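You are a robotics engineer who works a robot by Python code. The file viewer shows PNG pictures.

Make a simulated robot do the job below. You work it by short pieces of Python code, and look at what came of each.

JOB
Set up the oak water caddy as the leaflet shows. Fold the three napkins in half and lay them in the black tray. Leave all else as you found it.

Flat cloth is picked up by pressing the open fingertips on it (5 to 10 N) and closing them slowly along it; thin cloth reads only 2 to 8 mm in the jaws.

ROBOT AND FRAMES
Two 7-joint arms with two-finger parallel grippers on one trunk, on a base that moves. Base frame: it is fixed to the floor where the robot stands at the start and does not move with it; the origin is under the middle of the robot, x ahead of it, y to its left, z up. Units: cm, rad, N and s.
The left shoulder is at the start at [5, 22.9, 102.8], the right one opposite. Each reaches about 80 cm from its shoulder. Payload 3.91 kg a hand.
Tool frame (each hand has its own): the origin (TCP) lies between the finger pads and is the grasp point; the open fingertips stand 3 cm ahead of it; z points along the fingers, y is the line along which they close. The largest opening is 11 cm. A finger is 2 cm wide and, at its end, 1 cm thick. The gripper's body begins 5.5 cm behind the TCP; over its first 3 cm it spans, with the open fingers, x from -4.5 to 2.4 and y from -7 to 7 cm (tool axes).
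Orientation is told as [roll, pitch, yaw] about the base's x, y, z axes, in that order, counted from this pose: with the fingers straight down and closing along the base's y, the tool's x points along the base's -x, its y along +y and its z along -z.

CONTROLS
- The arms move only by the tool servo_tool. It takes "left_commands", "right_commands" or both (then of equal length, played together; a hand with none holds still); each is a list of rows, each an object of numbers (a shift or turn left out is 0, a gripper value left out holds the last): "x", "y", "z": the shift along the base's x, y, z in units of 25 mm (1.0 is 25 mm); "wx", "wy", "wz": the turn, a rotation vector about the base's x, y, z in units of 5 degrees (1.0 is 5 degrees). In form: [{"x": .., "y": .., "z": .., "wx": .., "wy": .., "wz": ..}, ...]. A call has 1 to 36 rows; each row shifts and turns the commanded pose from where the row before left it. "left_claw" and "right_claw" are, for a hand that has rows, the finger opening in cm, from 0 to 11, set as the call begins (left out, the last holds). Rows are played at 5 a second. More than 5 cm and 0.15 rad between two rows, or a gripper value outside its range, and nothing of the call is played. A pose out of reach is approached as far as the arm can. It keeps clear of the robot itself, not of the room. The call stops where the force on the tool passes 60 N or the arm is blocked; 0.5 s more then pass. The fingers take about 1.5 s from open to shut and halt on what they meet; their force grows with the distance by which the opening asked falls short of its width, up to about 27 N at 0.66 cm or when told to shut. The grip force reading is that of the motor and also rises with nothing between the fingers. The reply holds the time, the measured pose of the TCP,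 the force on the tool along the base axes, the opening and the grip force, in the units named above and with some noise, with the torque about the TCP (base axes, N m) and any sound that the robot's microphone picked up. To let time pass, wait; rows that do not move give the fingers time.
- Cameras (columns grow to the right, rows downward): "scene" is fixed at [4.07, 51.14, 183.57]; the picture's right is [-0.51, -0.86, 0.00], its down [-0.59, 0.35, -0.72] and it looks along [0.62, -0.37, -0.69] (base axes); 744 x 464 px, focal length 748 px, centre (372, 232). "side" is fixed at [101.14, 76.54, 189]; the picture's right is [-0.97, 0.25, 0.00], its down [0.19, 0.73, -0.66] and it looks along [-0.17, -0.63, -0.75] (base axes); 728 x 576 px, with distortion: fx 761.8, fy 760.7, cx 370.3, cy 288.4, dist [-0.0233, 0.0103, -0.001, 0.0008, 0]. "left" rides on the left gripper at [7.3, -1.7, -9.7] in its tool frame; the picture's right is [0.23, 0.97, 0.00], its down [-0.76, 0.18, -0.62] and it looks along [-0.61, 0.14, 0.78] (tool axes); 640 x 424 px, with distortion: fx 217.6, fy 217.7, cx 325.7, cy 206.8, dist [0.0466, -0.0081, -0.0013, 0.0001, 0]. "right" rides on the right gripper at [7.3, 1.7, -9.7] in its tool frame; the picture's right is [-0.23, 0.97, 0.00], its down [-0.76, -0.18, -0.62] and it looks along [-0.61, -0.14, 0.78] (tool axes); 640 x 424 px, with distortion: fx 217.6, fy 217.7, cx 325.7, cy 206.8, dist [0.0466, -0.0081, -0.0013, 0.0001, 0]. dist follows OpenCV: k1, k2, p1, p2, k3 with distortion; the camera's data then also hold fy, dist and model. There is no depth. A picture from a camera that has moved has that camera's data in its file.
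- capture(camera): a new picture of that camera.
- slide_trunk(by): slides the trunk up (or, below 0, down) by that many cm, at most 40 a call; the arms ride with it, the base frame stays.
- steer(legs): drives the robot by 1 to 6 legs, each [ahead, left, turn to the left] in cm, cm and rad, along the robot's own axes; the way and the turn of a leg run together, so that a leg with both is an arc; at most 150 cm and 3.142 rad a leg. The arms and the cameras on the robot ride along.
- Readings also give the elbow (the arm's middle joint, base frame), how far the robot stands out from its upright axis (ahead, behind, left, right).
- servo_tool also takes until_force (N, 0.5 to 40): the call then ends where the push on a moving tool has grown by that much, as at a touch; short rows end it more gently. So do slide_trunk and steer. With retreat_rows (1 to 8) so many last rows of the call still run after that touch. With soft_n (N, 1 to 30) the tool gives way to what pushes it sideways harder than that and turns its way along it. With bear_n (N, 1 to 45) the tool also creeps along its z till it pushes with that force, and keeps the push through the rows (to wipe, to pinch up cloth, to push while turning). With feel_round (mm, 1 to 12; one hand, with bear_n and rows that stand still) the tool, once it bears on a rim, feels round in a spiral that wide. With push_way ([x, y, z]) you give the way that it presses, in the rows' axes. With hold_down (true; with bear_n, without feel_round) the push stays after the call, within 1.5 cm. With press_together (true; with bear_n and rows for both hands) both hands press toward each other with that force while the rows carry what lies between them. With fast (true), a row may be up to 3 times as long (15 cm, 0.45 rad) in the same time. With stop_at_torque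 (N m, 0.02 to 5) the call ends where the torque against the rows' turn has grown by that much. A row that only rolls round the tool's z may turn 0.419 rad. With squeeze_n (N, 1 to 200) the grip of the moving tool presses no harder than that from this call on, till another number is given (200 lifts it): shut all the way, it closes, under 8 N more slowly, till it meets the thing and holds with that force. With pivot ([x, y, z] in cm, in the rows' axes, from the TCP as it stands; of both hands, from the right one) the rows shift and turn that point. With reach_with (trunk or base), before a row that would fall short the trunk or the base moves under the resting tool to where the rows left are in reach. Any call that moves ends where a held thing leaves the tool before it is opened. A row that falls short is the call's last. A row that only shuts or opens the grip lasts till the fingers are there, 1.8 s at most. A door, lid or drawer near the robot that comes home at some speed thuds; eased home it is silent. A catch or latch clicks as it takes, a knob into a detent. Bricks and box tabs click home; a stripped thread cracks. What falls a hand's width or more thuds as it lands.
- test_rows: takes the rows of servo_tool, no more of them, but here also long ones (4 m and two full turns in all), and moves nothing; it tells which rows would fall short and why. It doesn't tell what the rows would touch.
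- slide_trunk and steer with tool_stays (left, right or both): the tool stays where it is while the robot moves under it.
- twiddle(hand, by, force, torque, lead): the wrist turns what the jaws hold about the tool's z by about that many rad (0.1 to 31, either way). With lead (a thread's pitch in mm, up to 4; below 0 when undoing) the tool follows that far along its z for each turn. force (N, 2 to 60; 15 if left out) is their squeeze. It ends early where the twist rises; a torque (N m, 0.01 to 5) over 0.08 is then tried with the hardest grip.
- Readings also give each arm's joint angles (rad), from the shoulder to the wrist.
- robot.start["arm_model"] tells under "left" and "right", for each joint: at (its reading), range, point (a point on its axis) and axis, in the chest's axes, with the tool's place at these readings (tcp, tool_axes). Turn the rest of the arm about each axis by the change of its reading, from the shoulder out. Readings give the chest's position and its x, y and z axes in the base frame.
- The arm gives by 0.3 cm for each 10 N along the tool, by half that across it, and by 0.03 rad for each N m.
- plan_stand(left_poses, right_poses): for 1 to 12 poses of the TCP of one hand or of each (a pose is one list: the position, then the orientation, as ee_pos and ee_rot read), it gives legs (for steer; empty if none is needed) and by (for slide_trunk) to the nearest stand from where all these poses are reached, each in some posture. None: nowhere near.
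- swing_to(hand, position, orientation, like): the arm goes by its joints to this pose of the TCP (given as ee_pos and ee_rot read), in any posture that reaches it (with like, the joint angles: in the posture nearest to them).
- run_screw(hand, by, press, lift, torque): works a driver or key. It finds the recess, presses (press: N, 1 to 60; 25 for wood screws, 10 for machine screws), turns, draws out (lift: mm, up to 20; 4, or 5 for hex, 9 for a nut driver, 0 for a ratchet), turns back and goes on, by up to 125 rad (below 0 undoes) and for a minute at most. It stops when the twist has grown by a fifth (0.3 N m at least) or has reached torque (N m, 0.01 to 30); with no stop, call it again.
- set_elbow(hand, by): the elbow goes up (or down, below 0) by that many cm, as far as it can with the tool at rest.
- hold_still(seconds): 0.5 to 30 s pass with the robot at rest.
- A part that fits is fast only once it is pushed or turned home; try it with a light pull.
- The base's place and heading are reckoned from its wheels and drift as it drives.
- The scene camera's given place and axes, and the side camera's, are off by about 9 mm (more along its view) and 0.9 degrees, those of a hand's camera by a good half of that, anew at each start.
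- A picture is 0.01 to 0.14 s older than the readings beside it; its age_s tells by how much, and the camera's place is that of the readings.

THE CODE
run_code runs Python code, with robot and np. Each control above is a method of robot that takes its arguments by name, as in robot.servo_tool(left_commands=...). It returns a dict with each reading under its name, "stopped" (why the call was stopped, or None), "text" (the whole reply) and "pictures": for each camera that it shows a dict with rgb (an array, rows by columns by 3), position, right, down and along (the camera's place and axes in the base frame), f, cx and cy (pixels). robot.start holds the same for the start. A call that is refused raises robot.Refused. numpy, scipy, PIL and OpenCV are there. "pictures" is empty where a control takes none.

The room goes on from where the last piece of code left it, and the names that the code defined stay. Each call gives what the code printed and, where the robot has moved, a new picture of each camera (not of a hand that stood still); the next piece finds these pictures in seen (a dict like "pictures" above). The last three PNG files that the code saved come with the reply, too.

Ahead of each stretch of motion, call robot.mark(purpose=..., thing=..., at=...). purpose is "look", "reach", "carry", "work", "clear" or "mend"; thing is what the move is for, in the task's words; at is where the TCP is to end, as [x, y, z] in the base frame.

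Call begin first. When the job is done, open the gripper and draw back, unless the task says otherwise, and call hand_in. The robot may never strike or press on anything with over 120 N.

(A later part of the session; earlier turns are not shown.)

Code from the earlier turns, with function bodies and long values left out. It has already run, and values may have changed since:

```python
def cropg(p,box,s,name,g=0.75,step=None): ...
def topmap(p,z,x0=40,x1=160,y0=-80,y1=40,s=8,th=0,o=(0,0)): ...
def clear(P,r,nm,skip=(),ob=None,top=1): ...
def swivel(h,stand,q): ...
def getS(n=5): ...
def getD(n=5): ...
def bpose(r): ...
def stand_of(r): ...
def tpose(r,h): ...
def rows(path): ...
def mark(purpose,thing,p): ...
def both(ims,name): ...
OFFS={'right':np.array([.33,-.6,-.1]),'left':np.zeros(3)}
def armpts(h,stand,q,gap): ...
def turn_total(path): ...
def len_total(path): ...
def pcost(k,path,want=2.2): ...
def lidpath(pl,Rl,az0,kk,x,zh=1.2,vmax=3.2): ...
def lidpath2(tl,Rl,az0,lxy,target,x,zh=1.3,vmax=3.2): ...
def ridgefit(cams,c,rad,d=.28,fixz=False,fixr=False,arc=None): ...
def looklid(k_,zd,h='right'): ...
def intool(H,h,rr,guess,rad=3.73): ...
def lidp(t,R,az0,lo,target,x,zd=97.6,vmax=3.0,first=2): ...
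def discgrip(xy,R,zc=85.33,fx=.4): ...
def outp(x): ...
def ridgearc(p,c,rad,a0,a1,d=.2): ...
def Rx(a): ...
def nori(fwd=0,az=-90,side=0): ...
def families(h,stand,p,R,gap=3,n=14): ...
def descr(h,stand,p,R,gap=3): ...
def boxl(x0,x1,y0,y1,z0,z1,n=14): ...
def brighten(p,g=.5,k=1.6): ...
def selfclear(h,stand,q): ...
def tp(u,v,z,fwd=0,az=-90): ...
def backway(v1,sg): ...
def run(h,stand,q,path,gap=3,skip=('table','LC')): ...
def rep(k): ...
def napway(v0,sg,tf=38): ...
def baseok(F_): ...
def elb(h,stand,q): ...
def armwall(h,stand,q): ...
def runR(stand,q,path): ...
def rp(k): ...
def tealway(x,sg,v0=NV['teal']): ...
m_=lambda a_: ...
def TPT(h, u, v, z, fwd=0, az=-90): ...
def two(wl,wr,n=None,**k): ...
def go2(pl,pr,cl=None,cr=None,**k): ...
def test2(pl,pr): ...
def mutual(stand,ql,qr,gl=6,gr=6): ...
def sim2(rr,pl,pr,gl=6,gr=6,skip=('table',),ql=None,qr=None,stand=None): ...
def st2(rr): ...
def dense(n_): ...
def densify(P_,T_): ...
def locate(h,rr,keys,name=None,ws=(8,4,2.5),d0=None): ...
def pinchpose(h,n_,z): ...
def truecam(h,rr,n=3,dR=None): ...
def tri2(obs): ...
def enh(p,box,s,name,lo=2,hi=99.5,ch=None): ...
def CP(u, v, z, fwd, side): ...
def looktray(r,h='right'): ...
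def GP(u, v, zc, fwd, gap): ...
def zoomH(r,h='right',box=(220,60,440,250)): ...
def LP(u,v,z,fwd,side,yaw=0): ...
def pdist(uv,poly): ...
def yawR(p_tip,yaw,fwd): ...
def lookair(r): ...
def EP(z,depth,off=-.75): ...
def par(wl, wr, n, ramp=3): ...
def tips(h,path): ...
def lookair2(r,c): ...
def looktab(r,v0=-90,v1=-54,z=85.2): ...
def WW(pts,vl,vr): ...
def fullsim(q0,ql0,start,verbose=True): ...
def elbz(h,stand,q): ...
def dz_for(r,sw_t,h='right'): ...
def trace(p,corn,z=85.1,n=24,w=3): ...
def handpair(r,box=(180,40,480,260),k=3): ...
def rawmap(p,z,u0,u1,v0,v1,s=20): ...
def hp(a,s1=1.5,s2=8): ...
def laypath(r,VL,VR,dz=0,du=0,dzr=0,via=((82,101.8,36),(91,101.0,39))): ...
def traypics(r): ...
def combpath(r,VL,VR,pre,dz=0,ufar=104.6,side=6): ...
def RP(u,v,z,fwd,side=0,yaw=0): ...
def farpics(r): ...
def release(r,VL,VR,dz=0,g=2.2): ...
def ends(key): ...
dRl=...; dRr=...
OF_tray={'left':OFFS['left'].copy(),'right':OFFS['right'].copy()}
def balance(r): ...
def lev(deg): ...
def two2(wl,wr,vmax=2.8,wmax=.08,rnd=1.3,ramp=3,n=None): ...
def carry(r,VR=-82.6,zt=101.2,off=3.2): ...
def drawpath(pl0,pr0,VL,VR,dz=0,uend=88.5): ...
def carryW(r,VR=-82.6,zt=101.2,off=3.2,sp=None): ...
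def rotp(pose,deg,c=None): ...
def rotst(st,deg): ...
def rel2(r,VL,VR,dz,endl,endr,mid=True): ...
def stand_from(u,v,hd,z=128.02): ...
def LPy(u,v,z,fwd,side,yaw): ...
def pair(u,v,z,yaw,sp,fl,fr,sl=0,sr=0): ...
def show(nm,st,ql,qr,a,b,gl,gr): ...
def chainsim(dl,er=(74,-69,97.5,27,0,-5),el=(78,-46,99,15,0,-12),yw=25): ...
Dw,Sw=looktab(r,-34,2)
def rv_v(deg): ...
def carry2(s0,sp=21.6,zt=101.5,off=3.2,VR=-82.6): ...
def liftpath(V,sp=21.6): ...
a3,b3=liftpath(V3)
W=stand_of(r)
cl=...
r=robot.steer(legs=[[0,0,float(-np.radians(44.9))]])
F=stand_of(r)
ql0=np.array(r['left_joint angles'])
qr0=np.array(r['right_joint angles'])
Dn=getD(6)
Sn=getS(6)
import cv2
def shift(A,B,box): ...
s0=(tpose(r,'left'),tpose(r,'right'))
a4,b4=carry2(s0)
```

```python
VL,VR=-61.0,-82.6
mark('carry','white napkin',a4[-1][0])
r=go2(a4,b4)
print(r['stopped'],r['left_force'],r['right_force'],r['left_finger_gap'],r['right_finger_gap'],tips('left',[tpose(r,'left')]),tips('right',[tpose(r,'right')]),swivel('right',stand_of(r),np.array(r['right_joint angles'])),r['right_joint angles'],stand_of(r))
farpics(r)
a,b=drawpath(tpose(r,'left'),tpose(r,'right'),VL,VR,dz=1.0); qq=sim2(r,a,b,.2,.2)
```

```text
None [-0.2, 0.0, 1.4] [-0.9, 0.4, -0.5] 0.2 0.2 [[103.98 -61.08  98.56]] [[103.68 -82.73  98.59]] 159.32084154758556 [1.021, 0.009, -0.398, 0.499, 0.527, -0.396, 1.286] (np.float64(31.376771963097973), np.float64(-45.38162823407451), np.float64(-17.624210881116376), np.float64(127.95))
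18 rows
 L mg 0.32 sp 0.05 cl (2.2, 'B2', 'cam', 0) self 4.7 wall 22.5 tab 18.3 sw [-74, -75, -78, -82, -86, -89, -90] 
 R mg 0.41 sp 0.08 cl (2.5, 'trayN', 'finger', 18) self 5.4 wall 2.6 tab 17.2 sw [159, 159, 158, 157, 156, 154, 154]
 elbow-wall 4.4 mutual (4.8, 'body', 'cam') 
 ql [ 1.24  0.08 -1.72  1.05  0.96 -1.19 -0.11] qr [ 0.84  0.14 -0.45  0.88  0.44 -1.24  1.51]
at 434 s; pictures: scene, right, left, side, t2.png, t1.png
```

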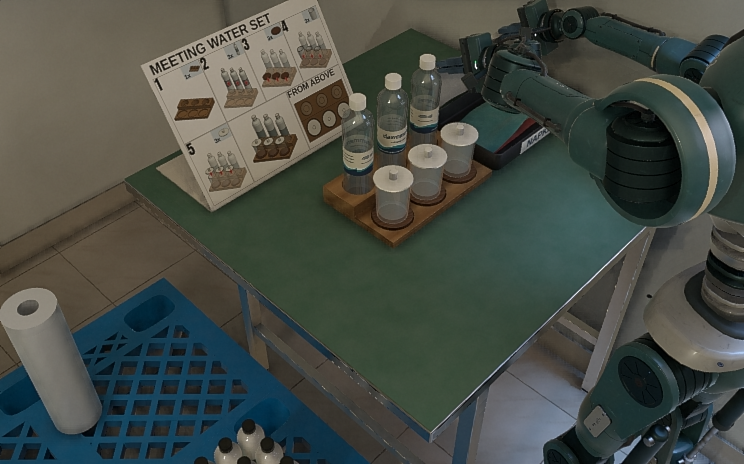

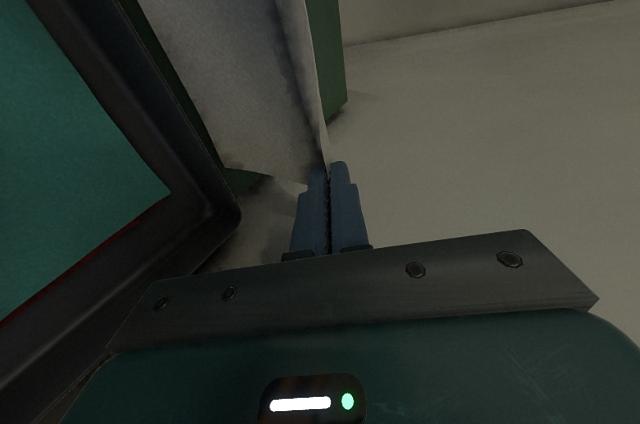

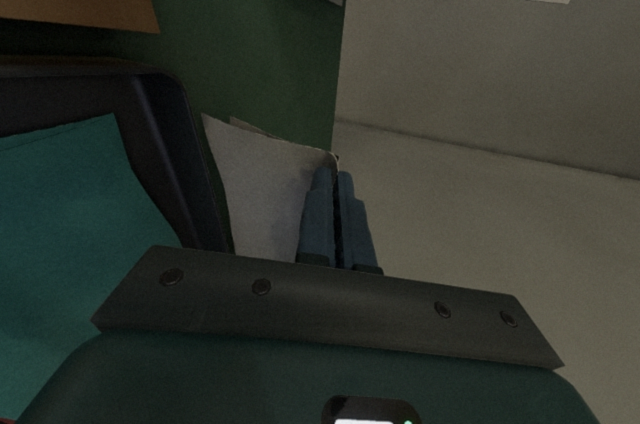

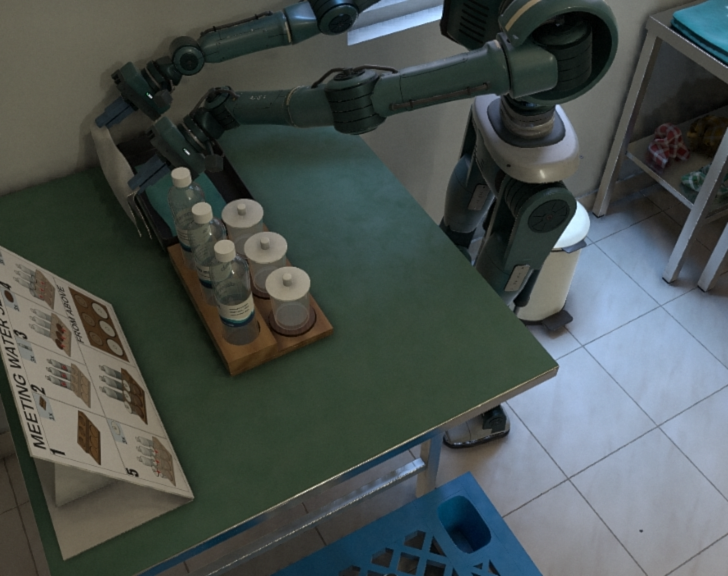

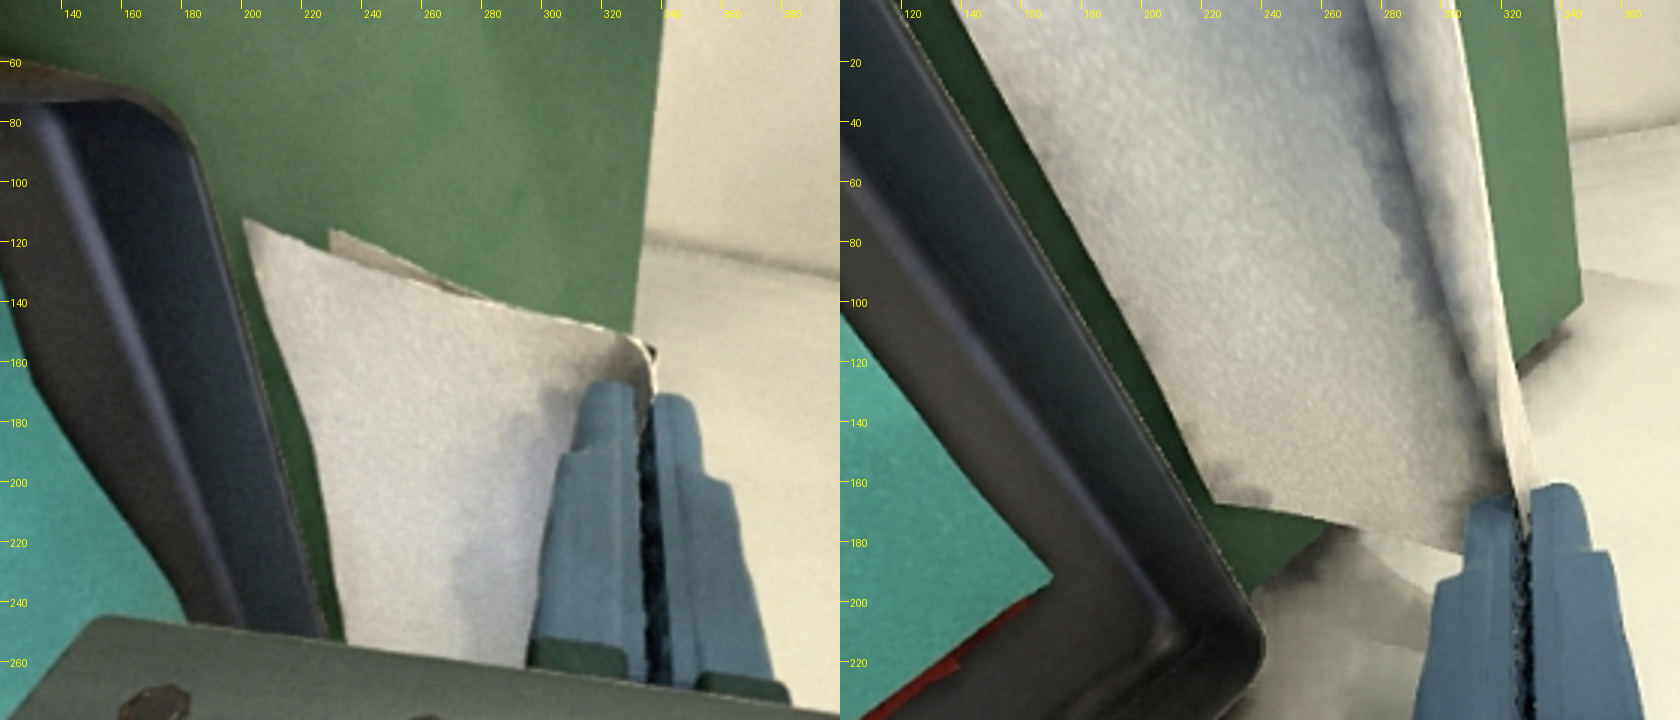

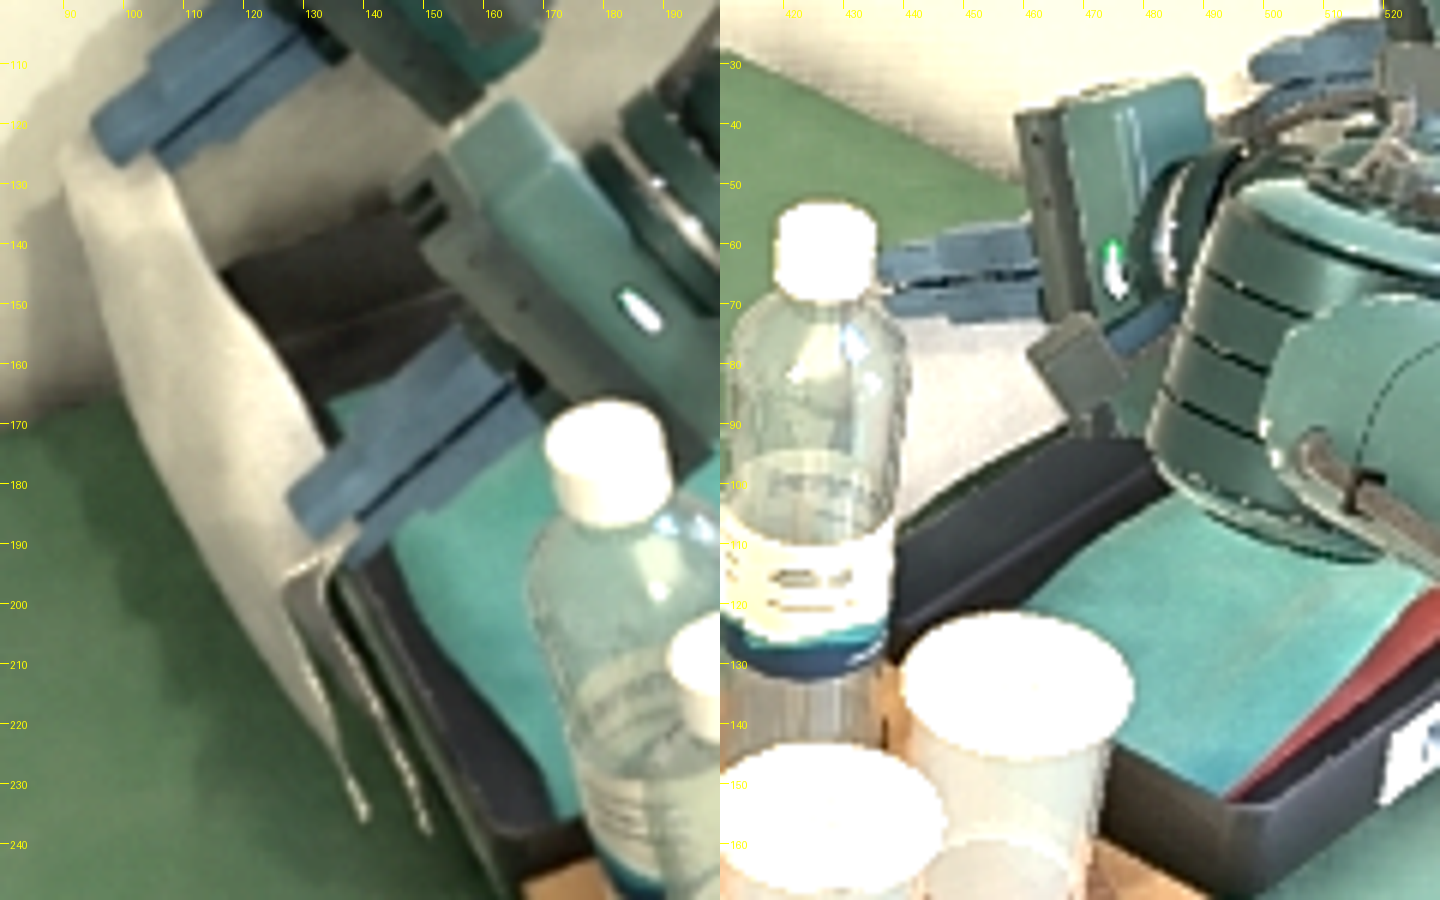

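```python
mark('carry','white napkin',a[-1][0])
r=go2(a,b)
print(r['stopped'],r['left_force'],r['right_force'],r['left_finger_gap'],r['right_finger_gap'],tips('left',[tpose(r,'left')]),tips('right',[tpose(r,'right')]),swivel('right',stand_of(r),np.array(r['right_joint angles'])))
D=getD(6); S=getS(6); HL=truecam('left',r,4,dRl); H=truecam('right',r,4,dRr)
both([topmap(brighten(HL,.9,1.0),86.2,81,104,-80,-54,26),topmap(brighten(H,.9,1.0),86.2,81,104,-90,-68,26)],'t2.png')
cropg(brighten(D,.9,1.2),(100,110,260,260),6,'t1.png',1.0,10)
```

```text
None [0.3, 0.1, 1.1] [-0.1, 0.4, -0.1] 0.2 0.2 [[ 88.52 -60.93  87.73]] [[ 88.52 -82.51  87.69]] 153.59660235602698
at 438 s; pictures: scene, right, left, side, t2.png, t1.png
```

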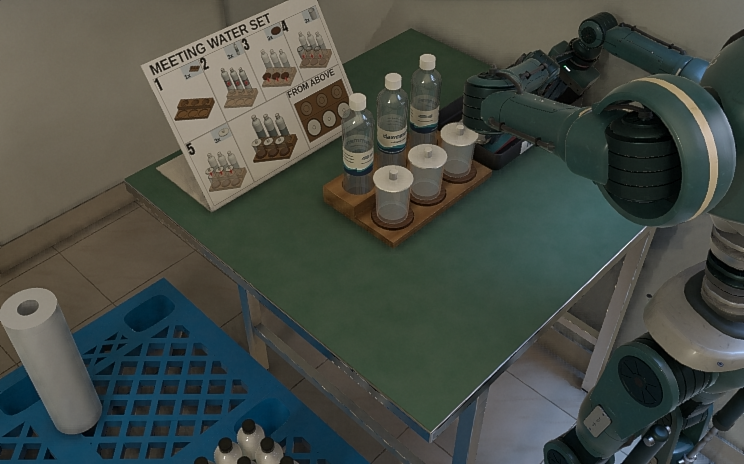

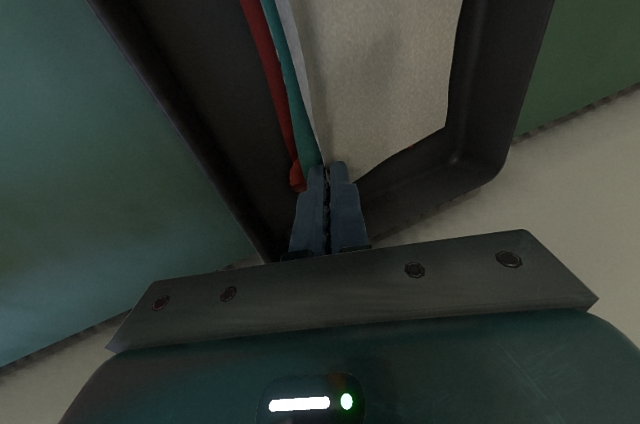

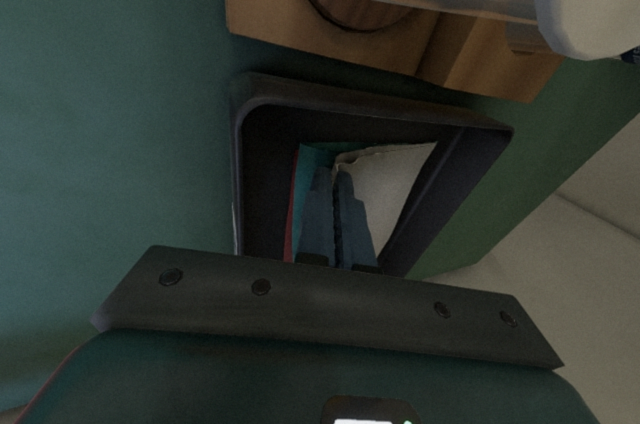

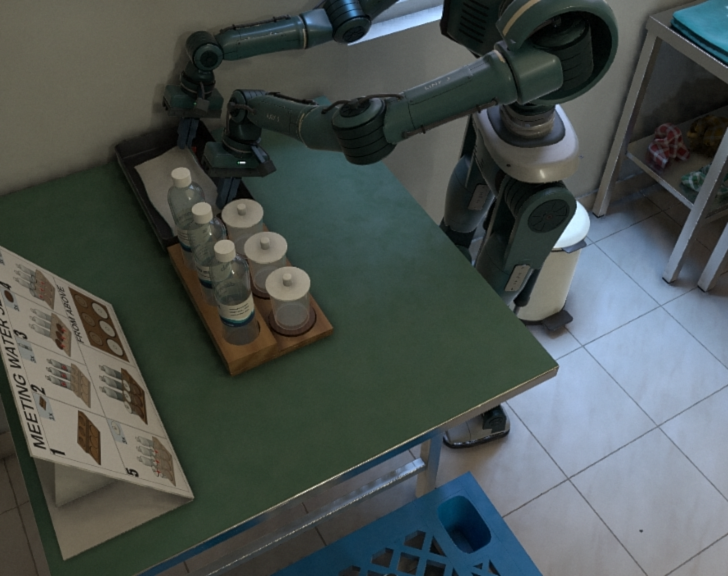

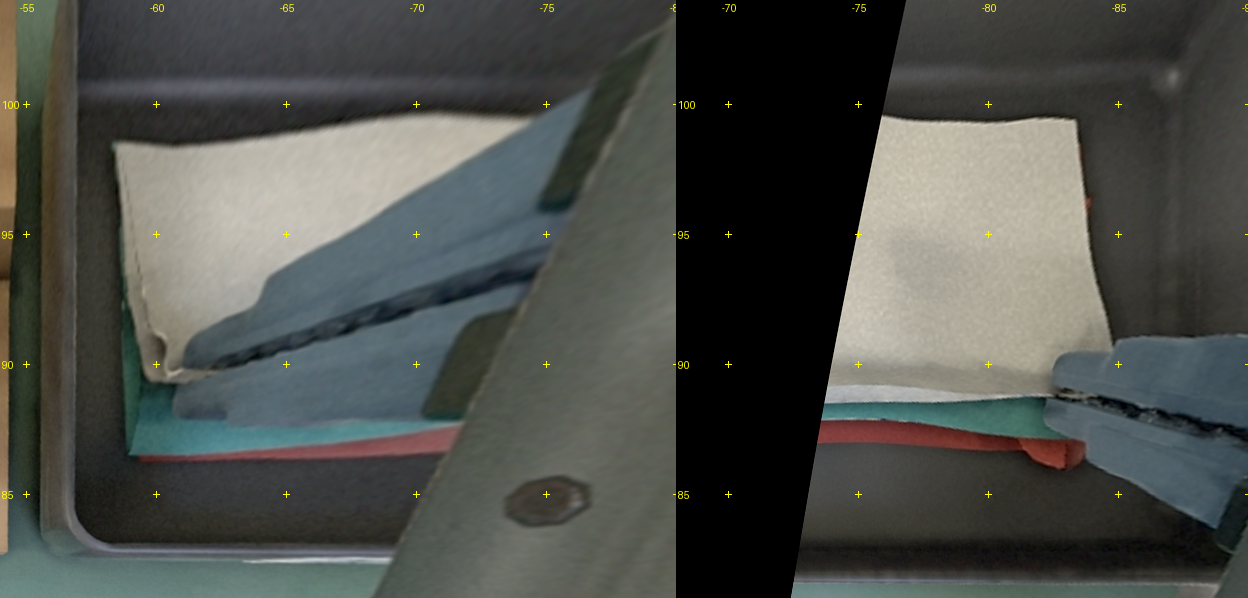

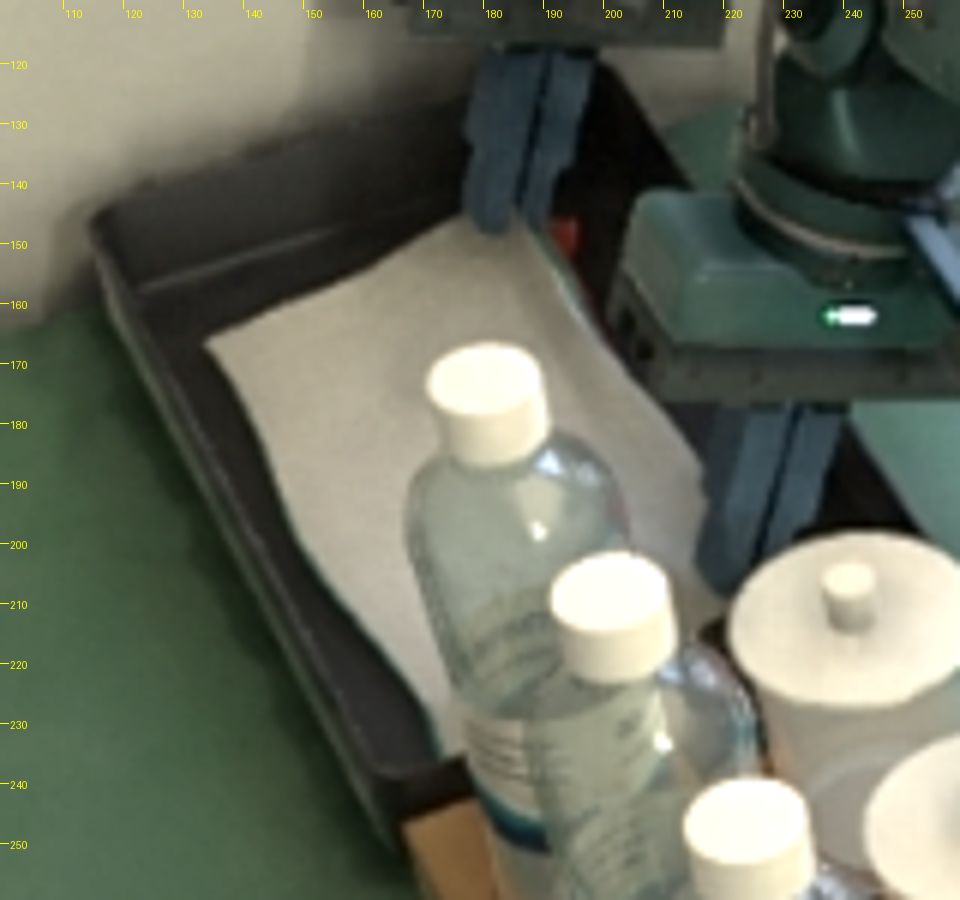

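```python
F=stand_of(r); ql0=np.array(r['left_joint angles']); qr0=np.array(r['right_joint angles'])
P=[(88.2,87.9,22,0),(87.6,88.9,22,0),(87.0,91.5,22,.3),(84,95.5,23,2.6)]
wl=[tpose(r,'left')]+[LP(u,VL+s*.2,z,f,0) for u,z,f,s in P]; wr=[tpose(r,'right')]+[RP(u,VR+s,z,f) for u,z,f,s in P]
a,b=two2(wl,wr,vmax=2.0,ramp=3.5,rnd=1.0); a=[a[0]]+a; b=[b[0]]+b; print(tips('right',b))
ql,qr=show('release',F,ql0,qr0,a,b,2.2,2.2)
a2,b2=two2([a[-1],LP(76,-56,101,24,0),LP(72,-52,103,25,0)],[b[-1],RP(76,-76,101,32),RP(72,-74,103,37)])
show('back',F,ql,qr,a2,b2,8,8)
ew=min(armwall('right',F,q) for q in run('right',F,qr0,b,2.2,('table',))['Q'])
if ew>2:
    mark('clear','white napkin',a[-1][0])
    r=go2(a,b,2.2,2.2)
    print(r['stopped'],r['left_force'],r['right_force'],r['left_finger_gap'],r['right_finger_gap'],tips('left',[tpose(r,'left')]),tips('right',[tpose(r,'right')]),swivel('right',stand_of(r),np.array(r['right_joint angles'])))
    D=getD(6); S=getS(6); HL=truecam('left',r,4,dRl); H=truecam('right',r,4,dRr)
    both([cropg(brighten(HL,.9,1.1),(290,100,520,290),4,'t2.png',1.0,20),cropg(brighten(H,.9,1.1),(280,0,510,230),4,'t2.png',1.0,20)],'t2.png')
    cropg(brighten(D,.9,1.2),(100,110,260,260),6,'t1.png',1.0,10)
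```

```text
[[ 88.52 -82.51  87.69]
 [ 88.52 -82.51  87.69]
 [ 88.37 -82.53  87.89]
 [ 87.97 -82.55  88.5 ]
 [ 87.48 -82.5   89.62]
 [ 86.96 -82.24  91.19]
 [ 86.16 -81.66  92.6 ]
 [ 85.24 -80.95  93.85]
 [ 84.55 -80.42  94.77]
 [ 84.14 -80.11  95.32]
 [ 84.   -80.    95.5 ]]
release 10 rows
 L mg 0.48 sp 0.07 cl (1.3, 'trayN', 'finger', 3) self 6.0 wall 24.2 tab 19.5 sw [-89, -89, -89, -89] 
 R mg 0.45 sp 0.09 cl (1.3, 'trayN', 'finger', 3) self 6.2 wall 2.5 tab 15.9 sw [153, 153, 152, 152]
   mutual (4.5, 'body', 'cam') ew 2.5 [ 1.38  0.18 -1.71  1.42  1.   -1.39  0.07] [ 0.73  0.23 -0.45  1.38  0.46 -1.56  1.67] sw 152
back 9 rows
 L mg 0.31 sp 0.12 cl (5.3, 'trayN', 'finger', 0) self 7.1 wall 24.7 tab 26.6 sw [-89, -89, -90, -90] 
 R mg 0.28 sp 0.15 cl (1.6, 'wall', 'elbow', 5) self 6.7 wall 1.6 tab 15.0 sw [152, 152, 152, 152]
   mutual (4.5, 'body', 'cam') ew 1.6 [ 1.48  0.41 -1.66  2.13  1.04 -1.7   0.45] [ 0.39  0.35 -0.4   2.19  0.39 -1.72  1.9 ] sw 152
None [-0.1, 0.0, 0.9] [-0.1, 0.0, -0.1] 2.21 2.21 [[ 84.   -60.55  95.48]] [[ 84.03 -79.98  95.52]] 152.13822313219208
at 440 s; pictures: scene, right, left, side, t2.png, t1.png
```

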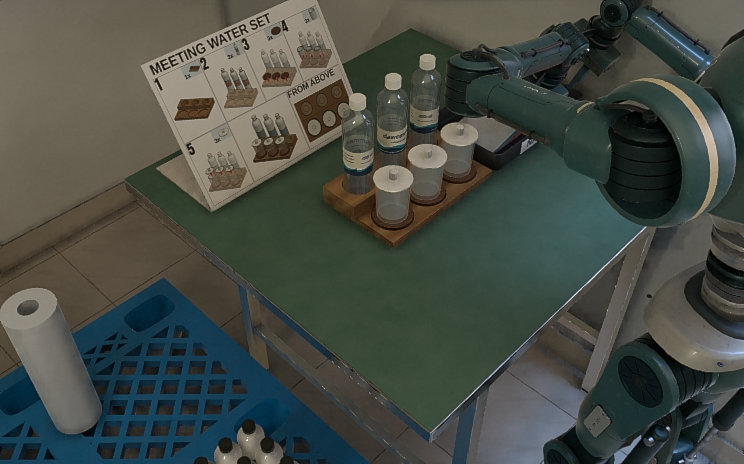

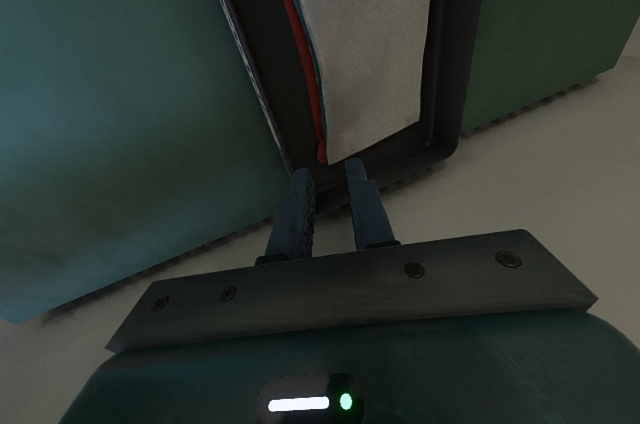

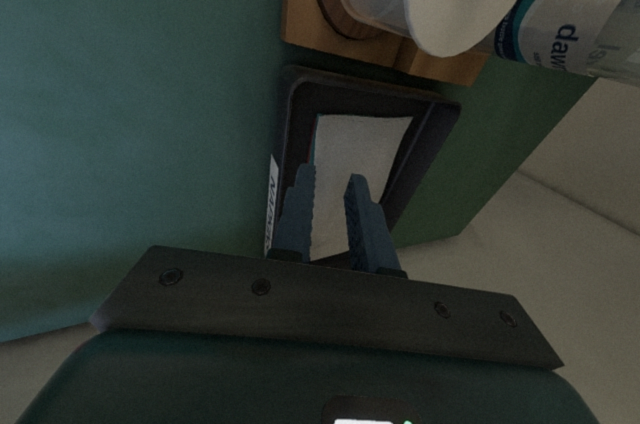

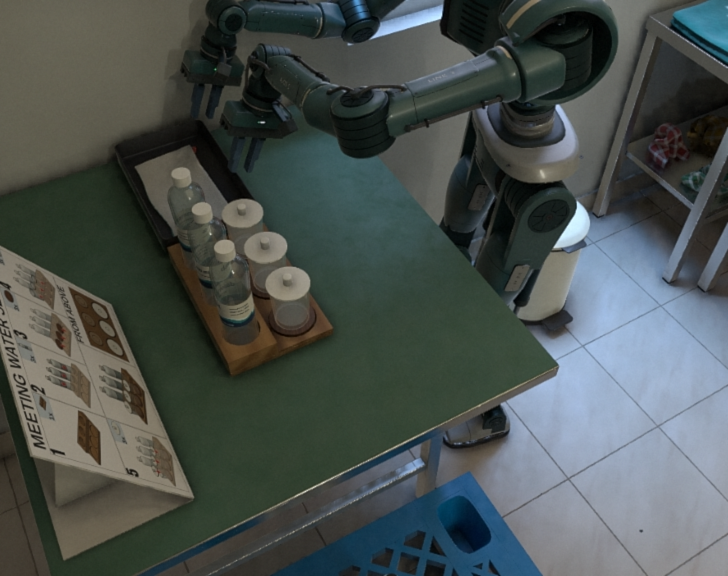

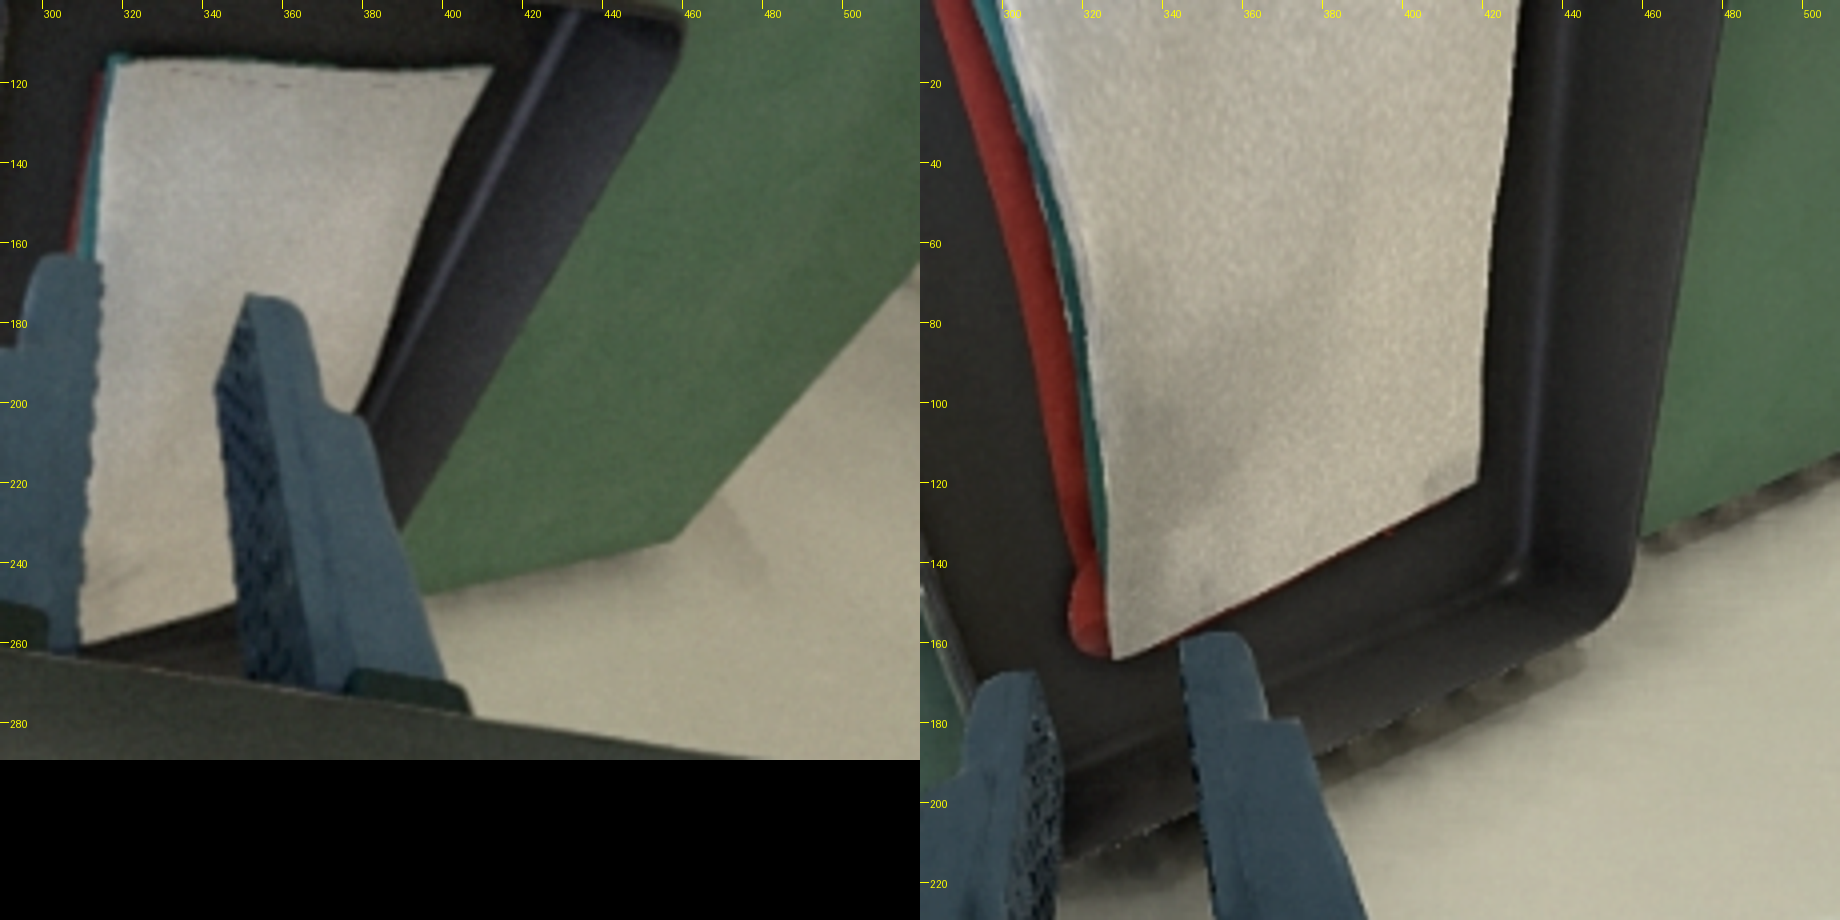

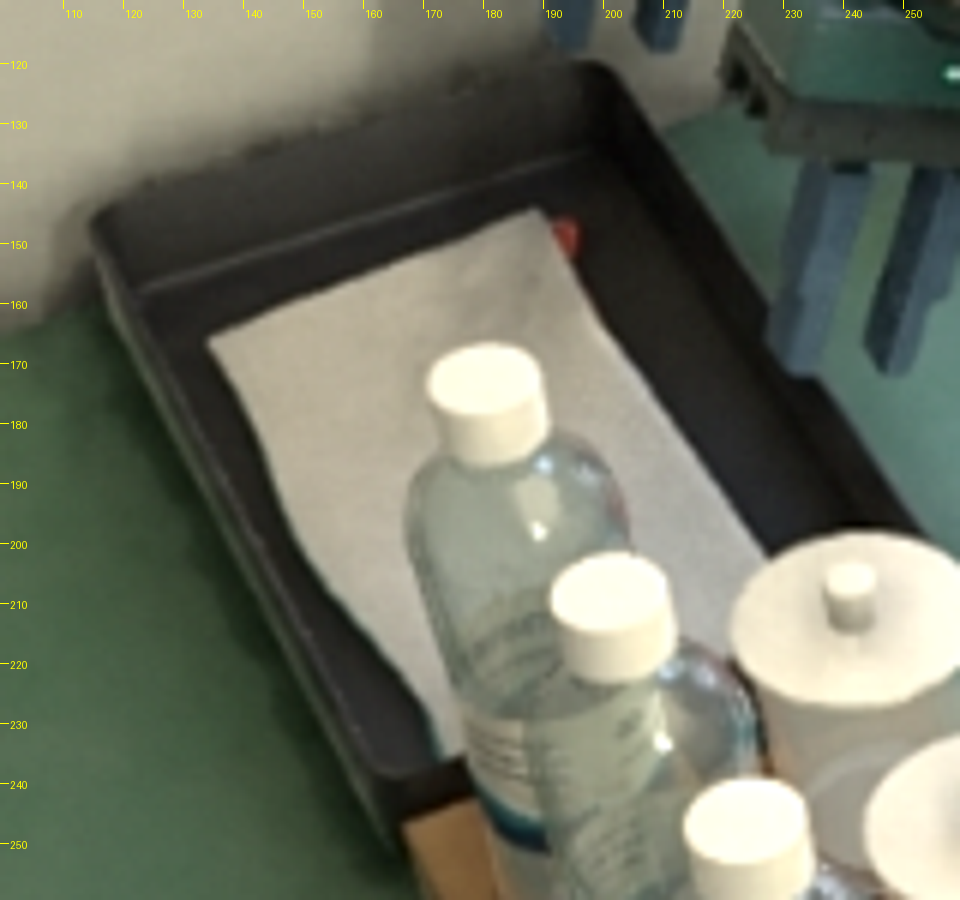

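```python
F=stand_of(r); ql0=np.array(r['left_joint angles']); qr0=np.array(r['right_joint angles'])
a2,b2=two2([tpose(r,'left'),LP(77,-55,100,22,0,-3),LP(71.5,-49,103,22,0,-8)],[tpose(r,'right'),RP(77.5,-74.5,98.5,29,0,-2),RP(71.5,-69.5,101,34,0,-5)])
show('back',F,ql0,qr0,a2,b2,8,8)
kl=run('left',F,ql0,a2,8,('table',)); kr=run('right',F,qr0,b2,8,('table',))
print([clear(*armpts('left',F,q,8),('table',)) for q in kl['Q']])
if kr['wall']>=2.2 and kl['cl'][0]>3 and kr['mg']>.1:
    mark('clear','white napkin',a2[-1][0])
    r=go2(a2,b2,8,8)
    print(r['text'])
    D=getD(8); S=getS(8)
    both([cropg(brighten(D,.9,1.3),(100,110,350,385),4,'t1.png',1.0,20),cropg(brighten(S,.9,1.3),(130,0,520,260),3,'t1.png',1.0,20)],'t1.png')
```

```text
back 10 rows
 L mg 0.28 sp 0.12 cl (5.3, 'trayN', 'finger', 0) self 7.1 wall 24.7 tab 26.6 sw [-89, -89, -89, -89] 
 R mg 0.21 sp 0.12 cl (2.3, 'wall', 'elbow', 0) self 6.2 wall 2.3 tab 14.5 sw [152, 152, 153, 155]
   mutual (4.4, 'body', 'cam') ew 2.3 [ 1.5   0.56 -1.67  2.24  1.07 -1.61  0.29] [ 0.4   0.26 -0.56  2.17  0.22 -1.8   2.05] sw 155
[(5.3, 'trayN', 'finger'), (5.6, 'trayN', 'finger'), (6.3, 'lidR', 'finger'), (6.0, 'lidR', 'finger'), (6.4, 'lidR', 'finger'), (7.2, 'lidR', 'finger'), (8.4, 'lidR', 'finger'), (9.7, 'lidR', 'finger'), (11.0, 'lidR', 'finger'), (11.9, 'lidR', 'finger'), (12.2, 'lidR', 'finger')]
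clock: 442.6
left_ee_pos: [79.84, -29.25, 105.83]
left_ee_rot: [0.389, 0.003, -1.457]
left_force: [0.2, 0.2, 1.0]
left_ft_torque: [-0.04, 0.08, -0.03]
left_finger_gap: 8.02
left_grasp_force: 0.2
left_joint angles: [1.496, 0.555, -1.672, 2.241, 1.063, -1.618, 0.295]
left_elbow: [76.01, -0.29, 125.81]
right_ee_pos: [85.58, -48.75, 103.85]
right_ee_rot: [0.592, 0.002, -1.405]
right_force: [-0.1, -0.3, -0.1]
right_ft_torque: [0.03, -0.02, 0.0]
right_finger_gap: 8.02
right_grasp_force: 0.0
right_joint angles: [0.393, 0.255, -0.557, 2.171, 0.22, -1.799, 2.047]
right_elbow: [58.2, -66.7, 100.69]
left joints allow a turn about the tool's z of: [3.491, -2.967]
right joints allow a turn about the tool's z of: [1.047, -6.283]
trunk travel left (down, up): [-50.0, 0.3]
robot x, y, heading: [41.51, -35.91, -0.054]
stands out: [50.0, 30.0, 44.0, 36.0]
chest position: [41.73, -36.09, 128.01]
chest axes: [[0.9985, -0.0545, 0.0], [0.0545, 0.9985, 0.0], [0.0, 0.0, 1.0]]
stops so far: 3
at 443 s; pictures: scene, right, left, side
```

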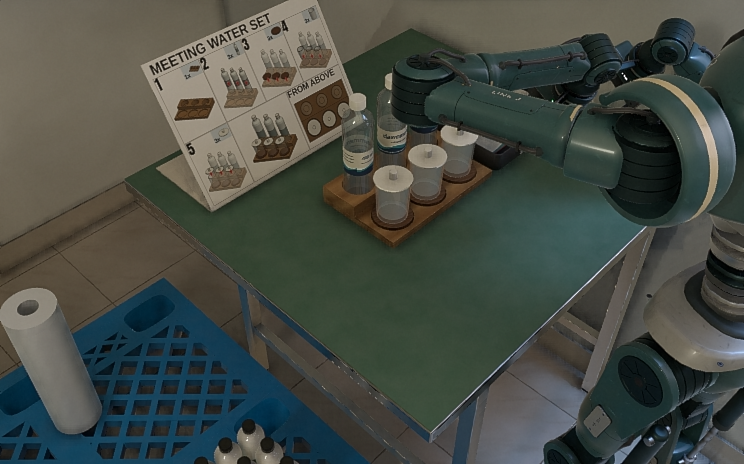

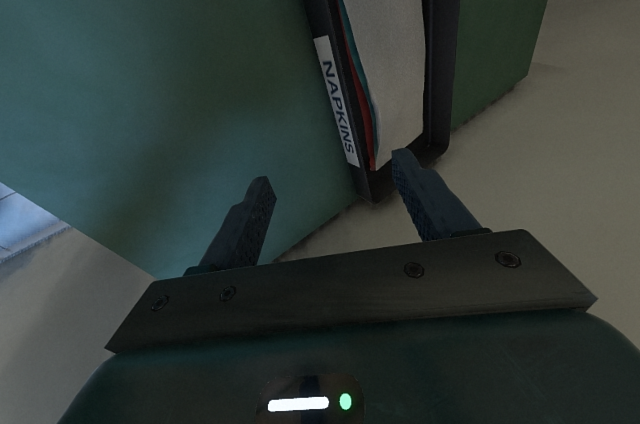

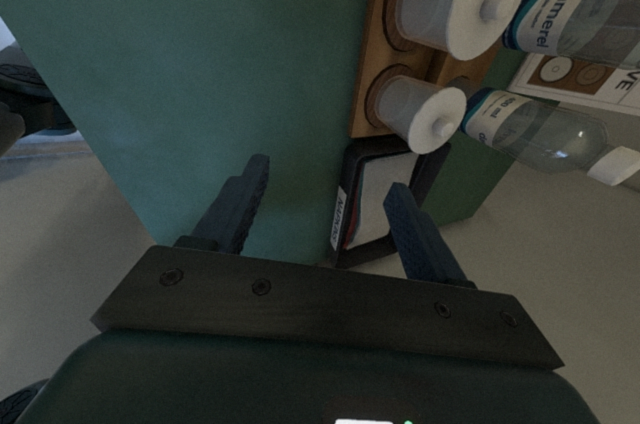

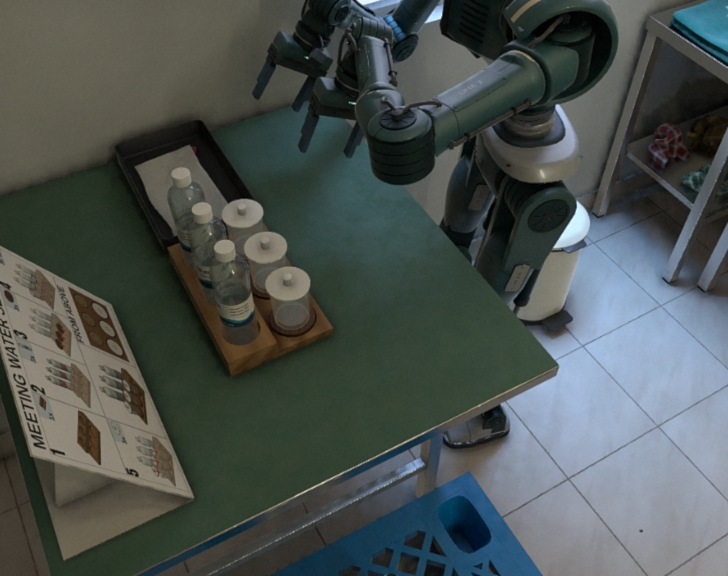

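```python
from PIL import Image
def u8(I): return np.clip(I,0,255).astype(np.uint8)
st=robot.start['pictures']
A=np.hstack([u8(st['scene']['rgb']),u8(S['rgb'])]); B=np.hstack([u8(st['side']['rgb']),u8(D['rgb'])])
Wd=max(A.shape[1],B.shape[1]); C=np.zeros((A.shape[0]+B.shape[0],Wd,3),np.uint8); C[:A.shape[0],:A.shape[1]]=A; C[A.shape[0]:,:B.shape[1]]=B
Image.fromarray(u8(255*(C/255.)**.8)).save('f1.png')
x=Image.fromarray(u8(255*(np.clip(S['rgb'],0,255)/255.)**.75)).crop((130,0,520,260)).resize((1560,1040),Image.LANCZOS); x.save('f2.png')
x=Image.fromarray(u8(255*(np.clip(D['rgb'],0,255)/255.)**.7)).crop((100,110,350,385)).resize((1000,1100),Image.LANCZOS); x.save('f3.png')
```

```text
at 443 s; pictures: f1.png, f2.png, f3.png
```

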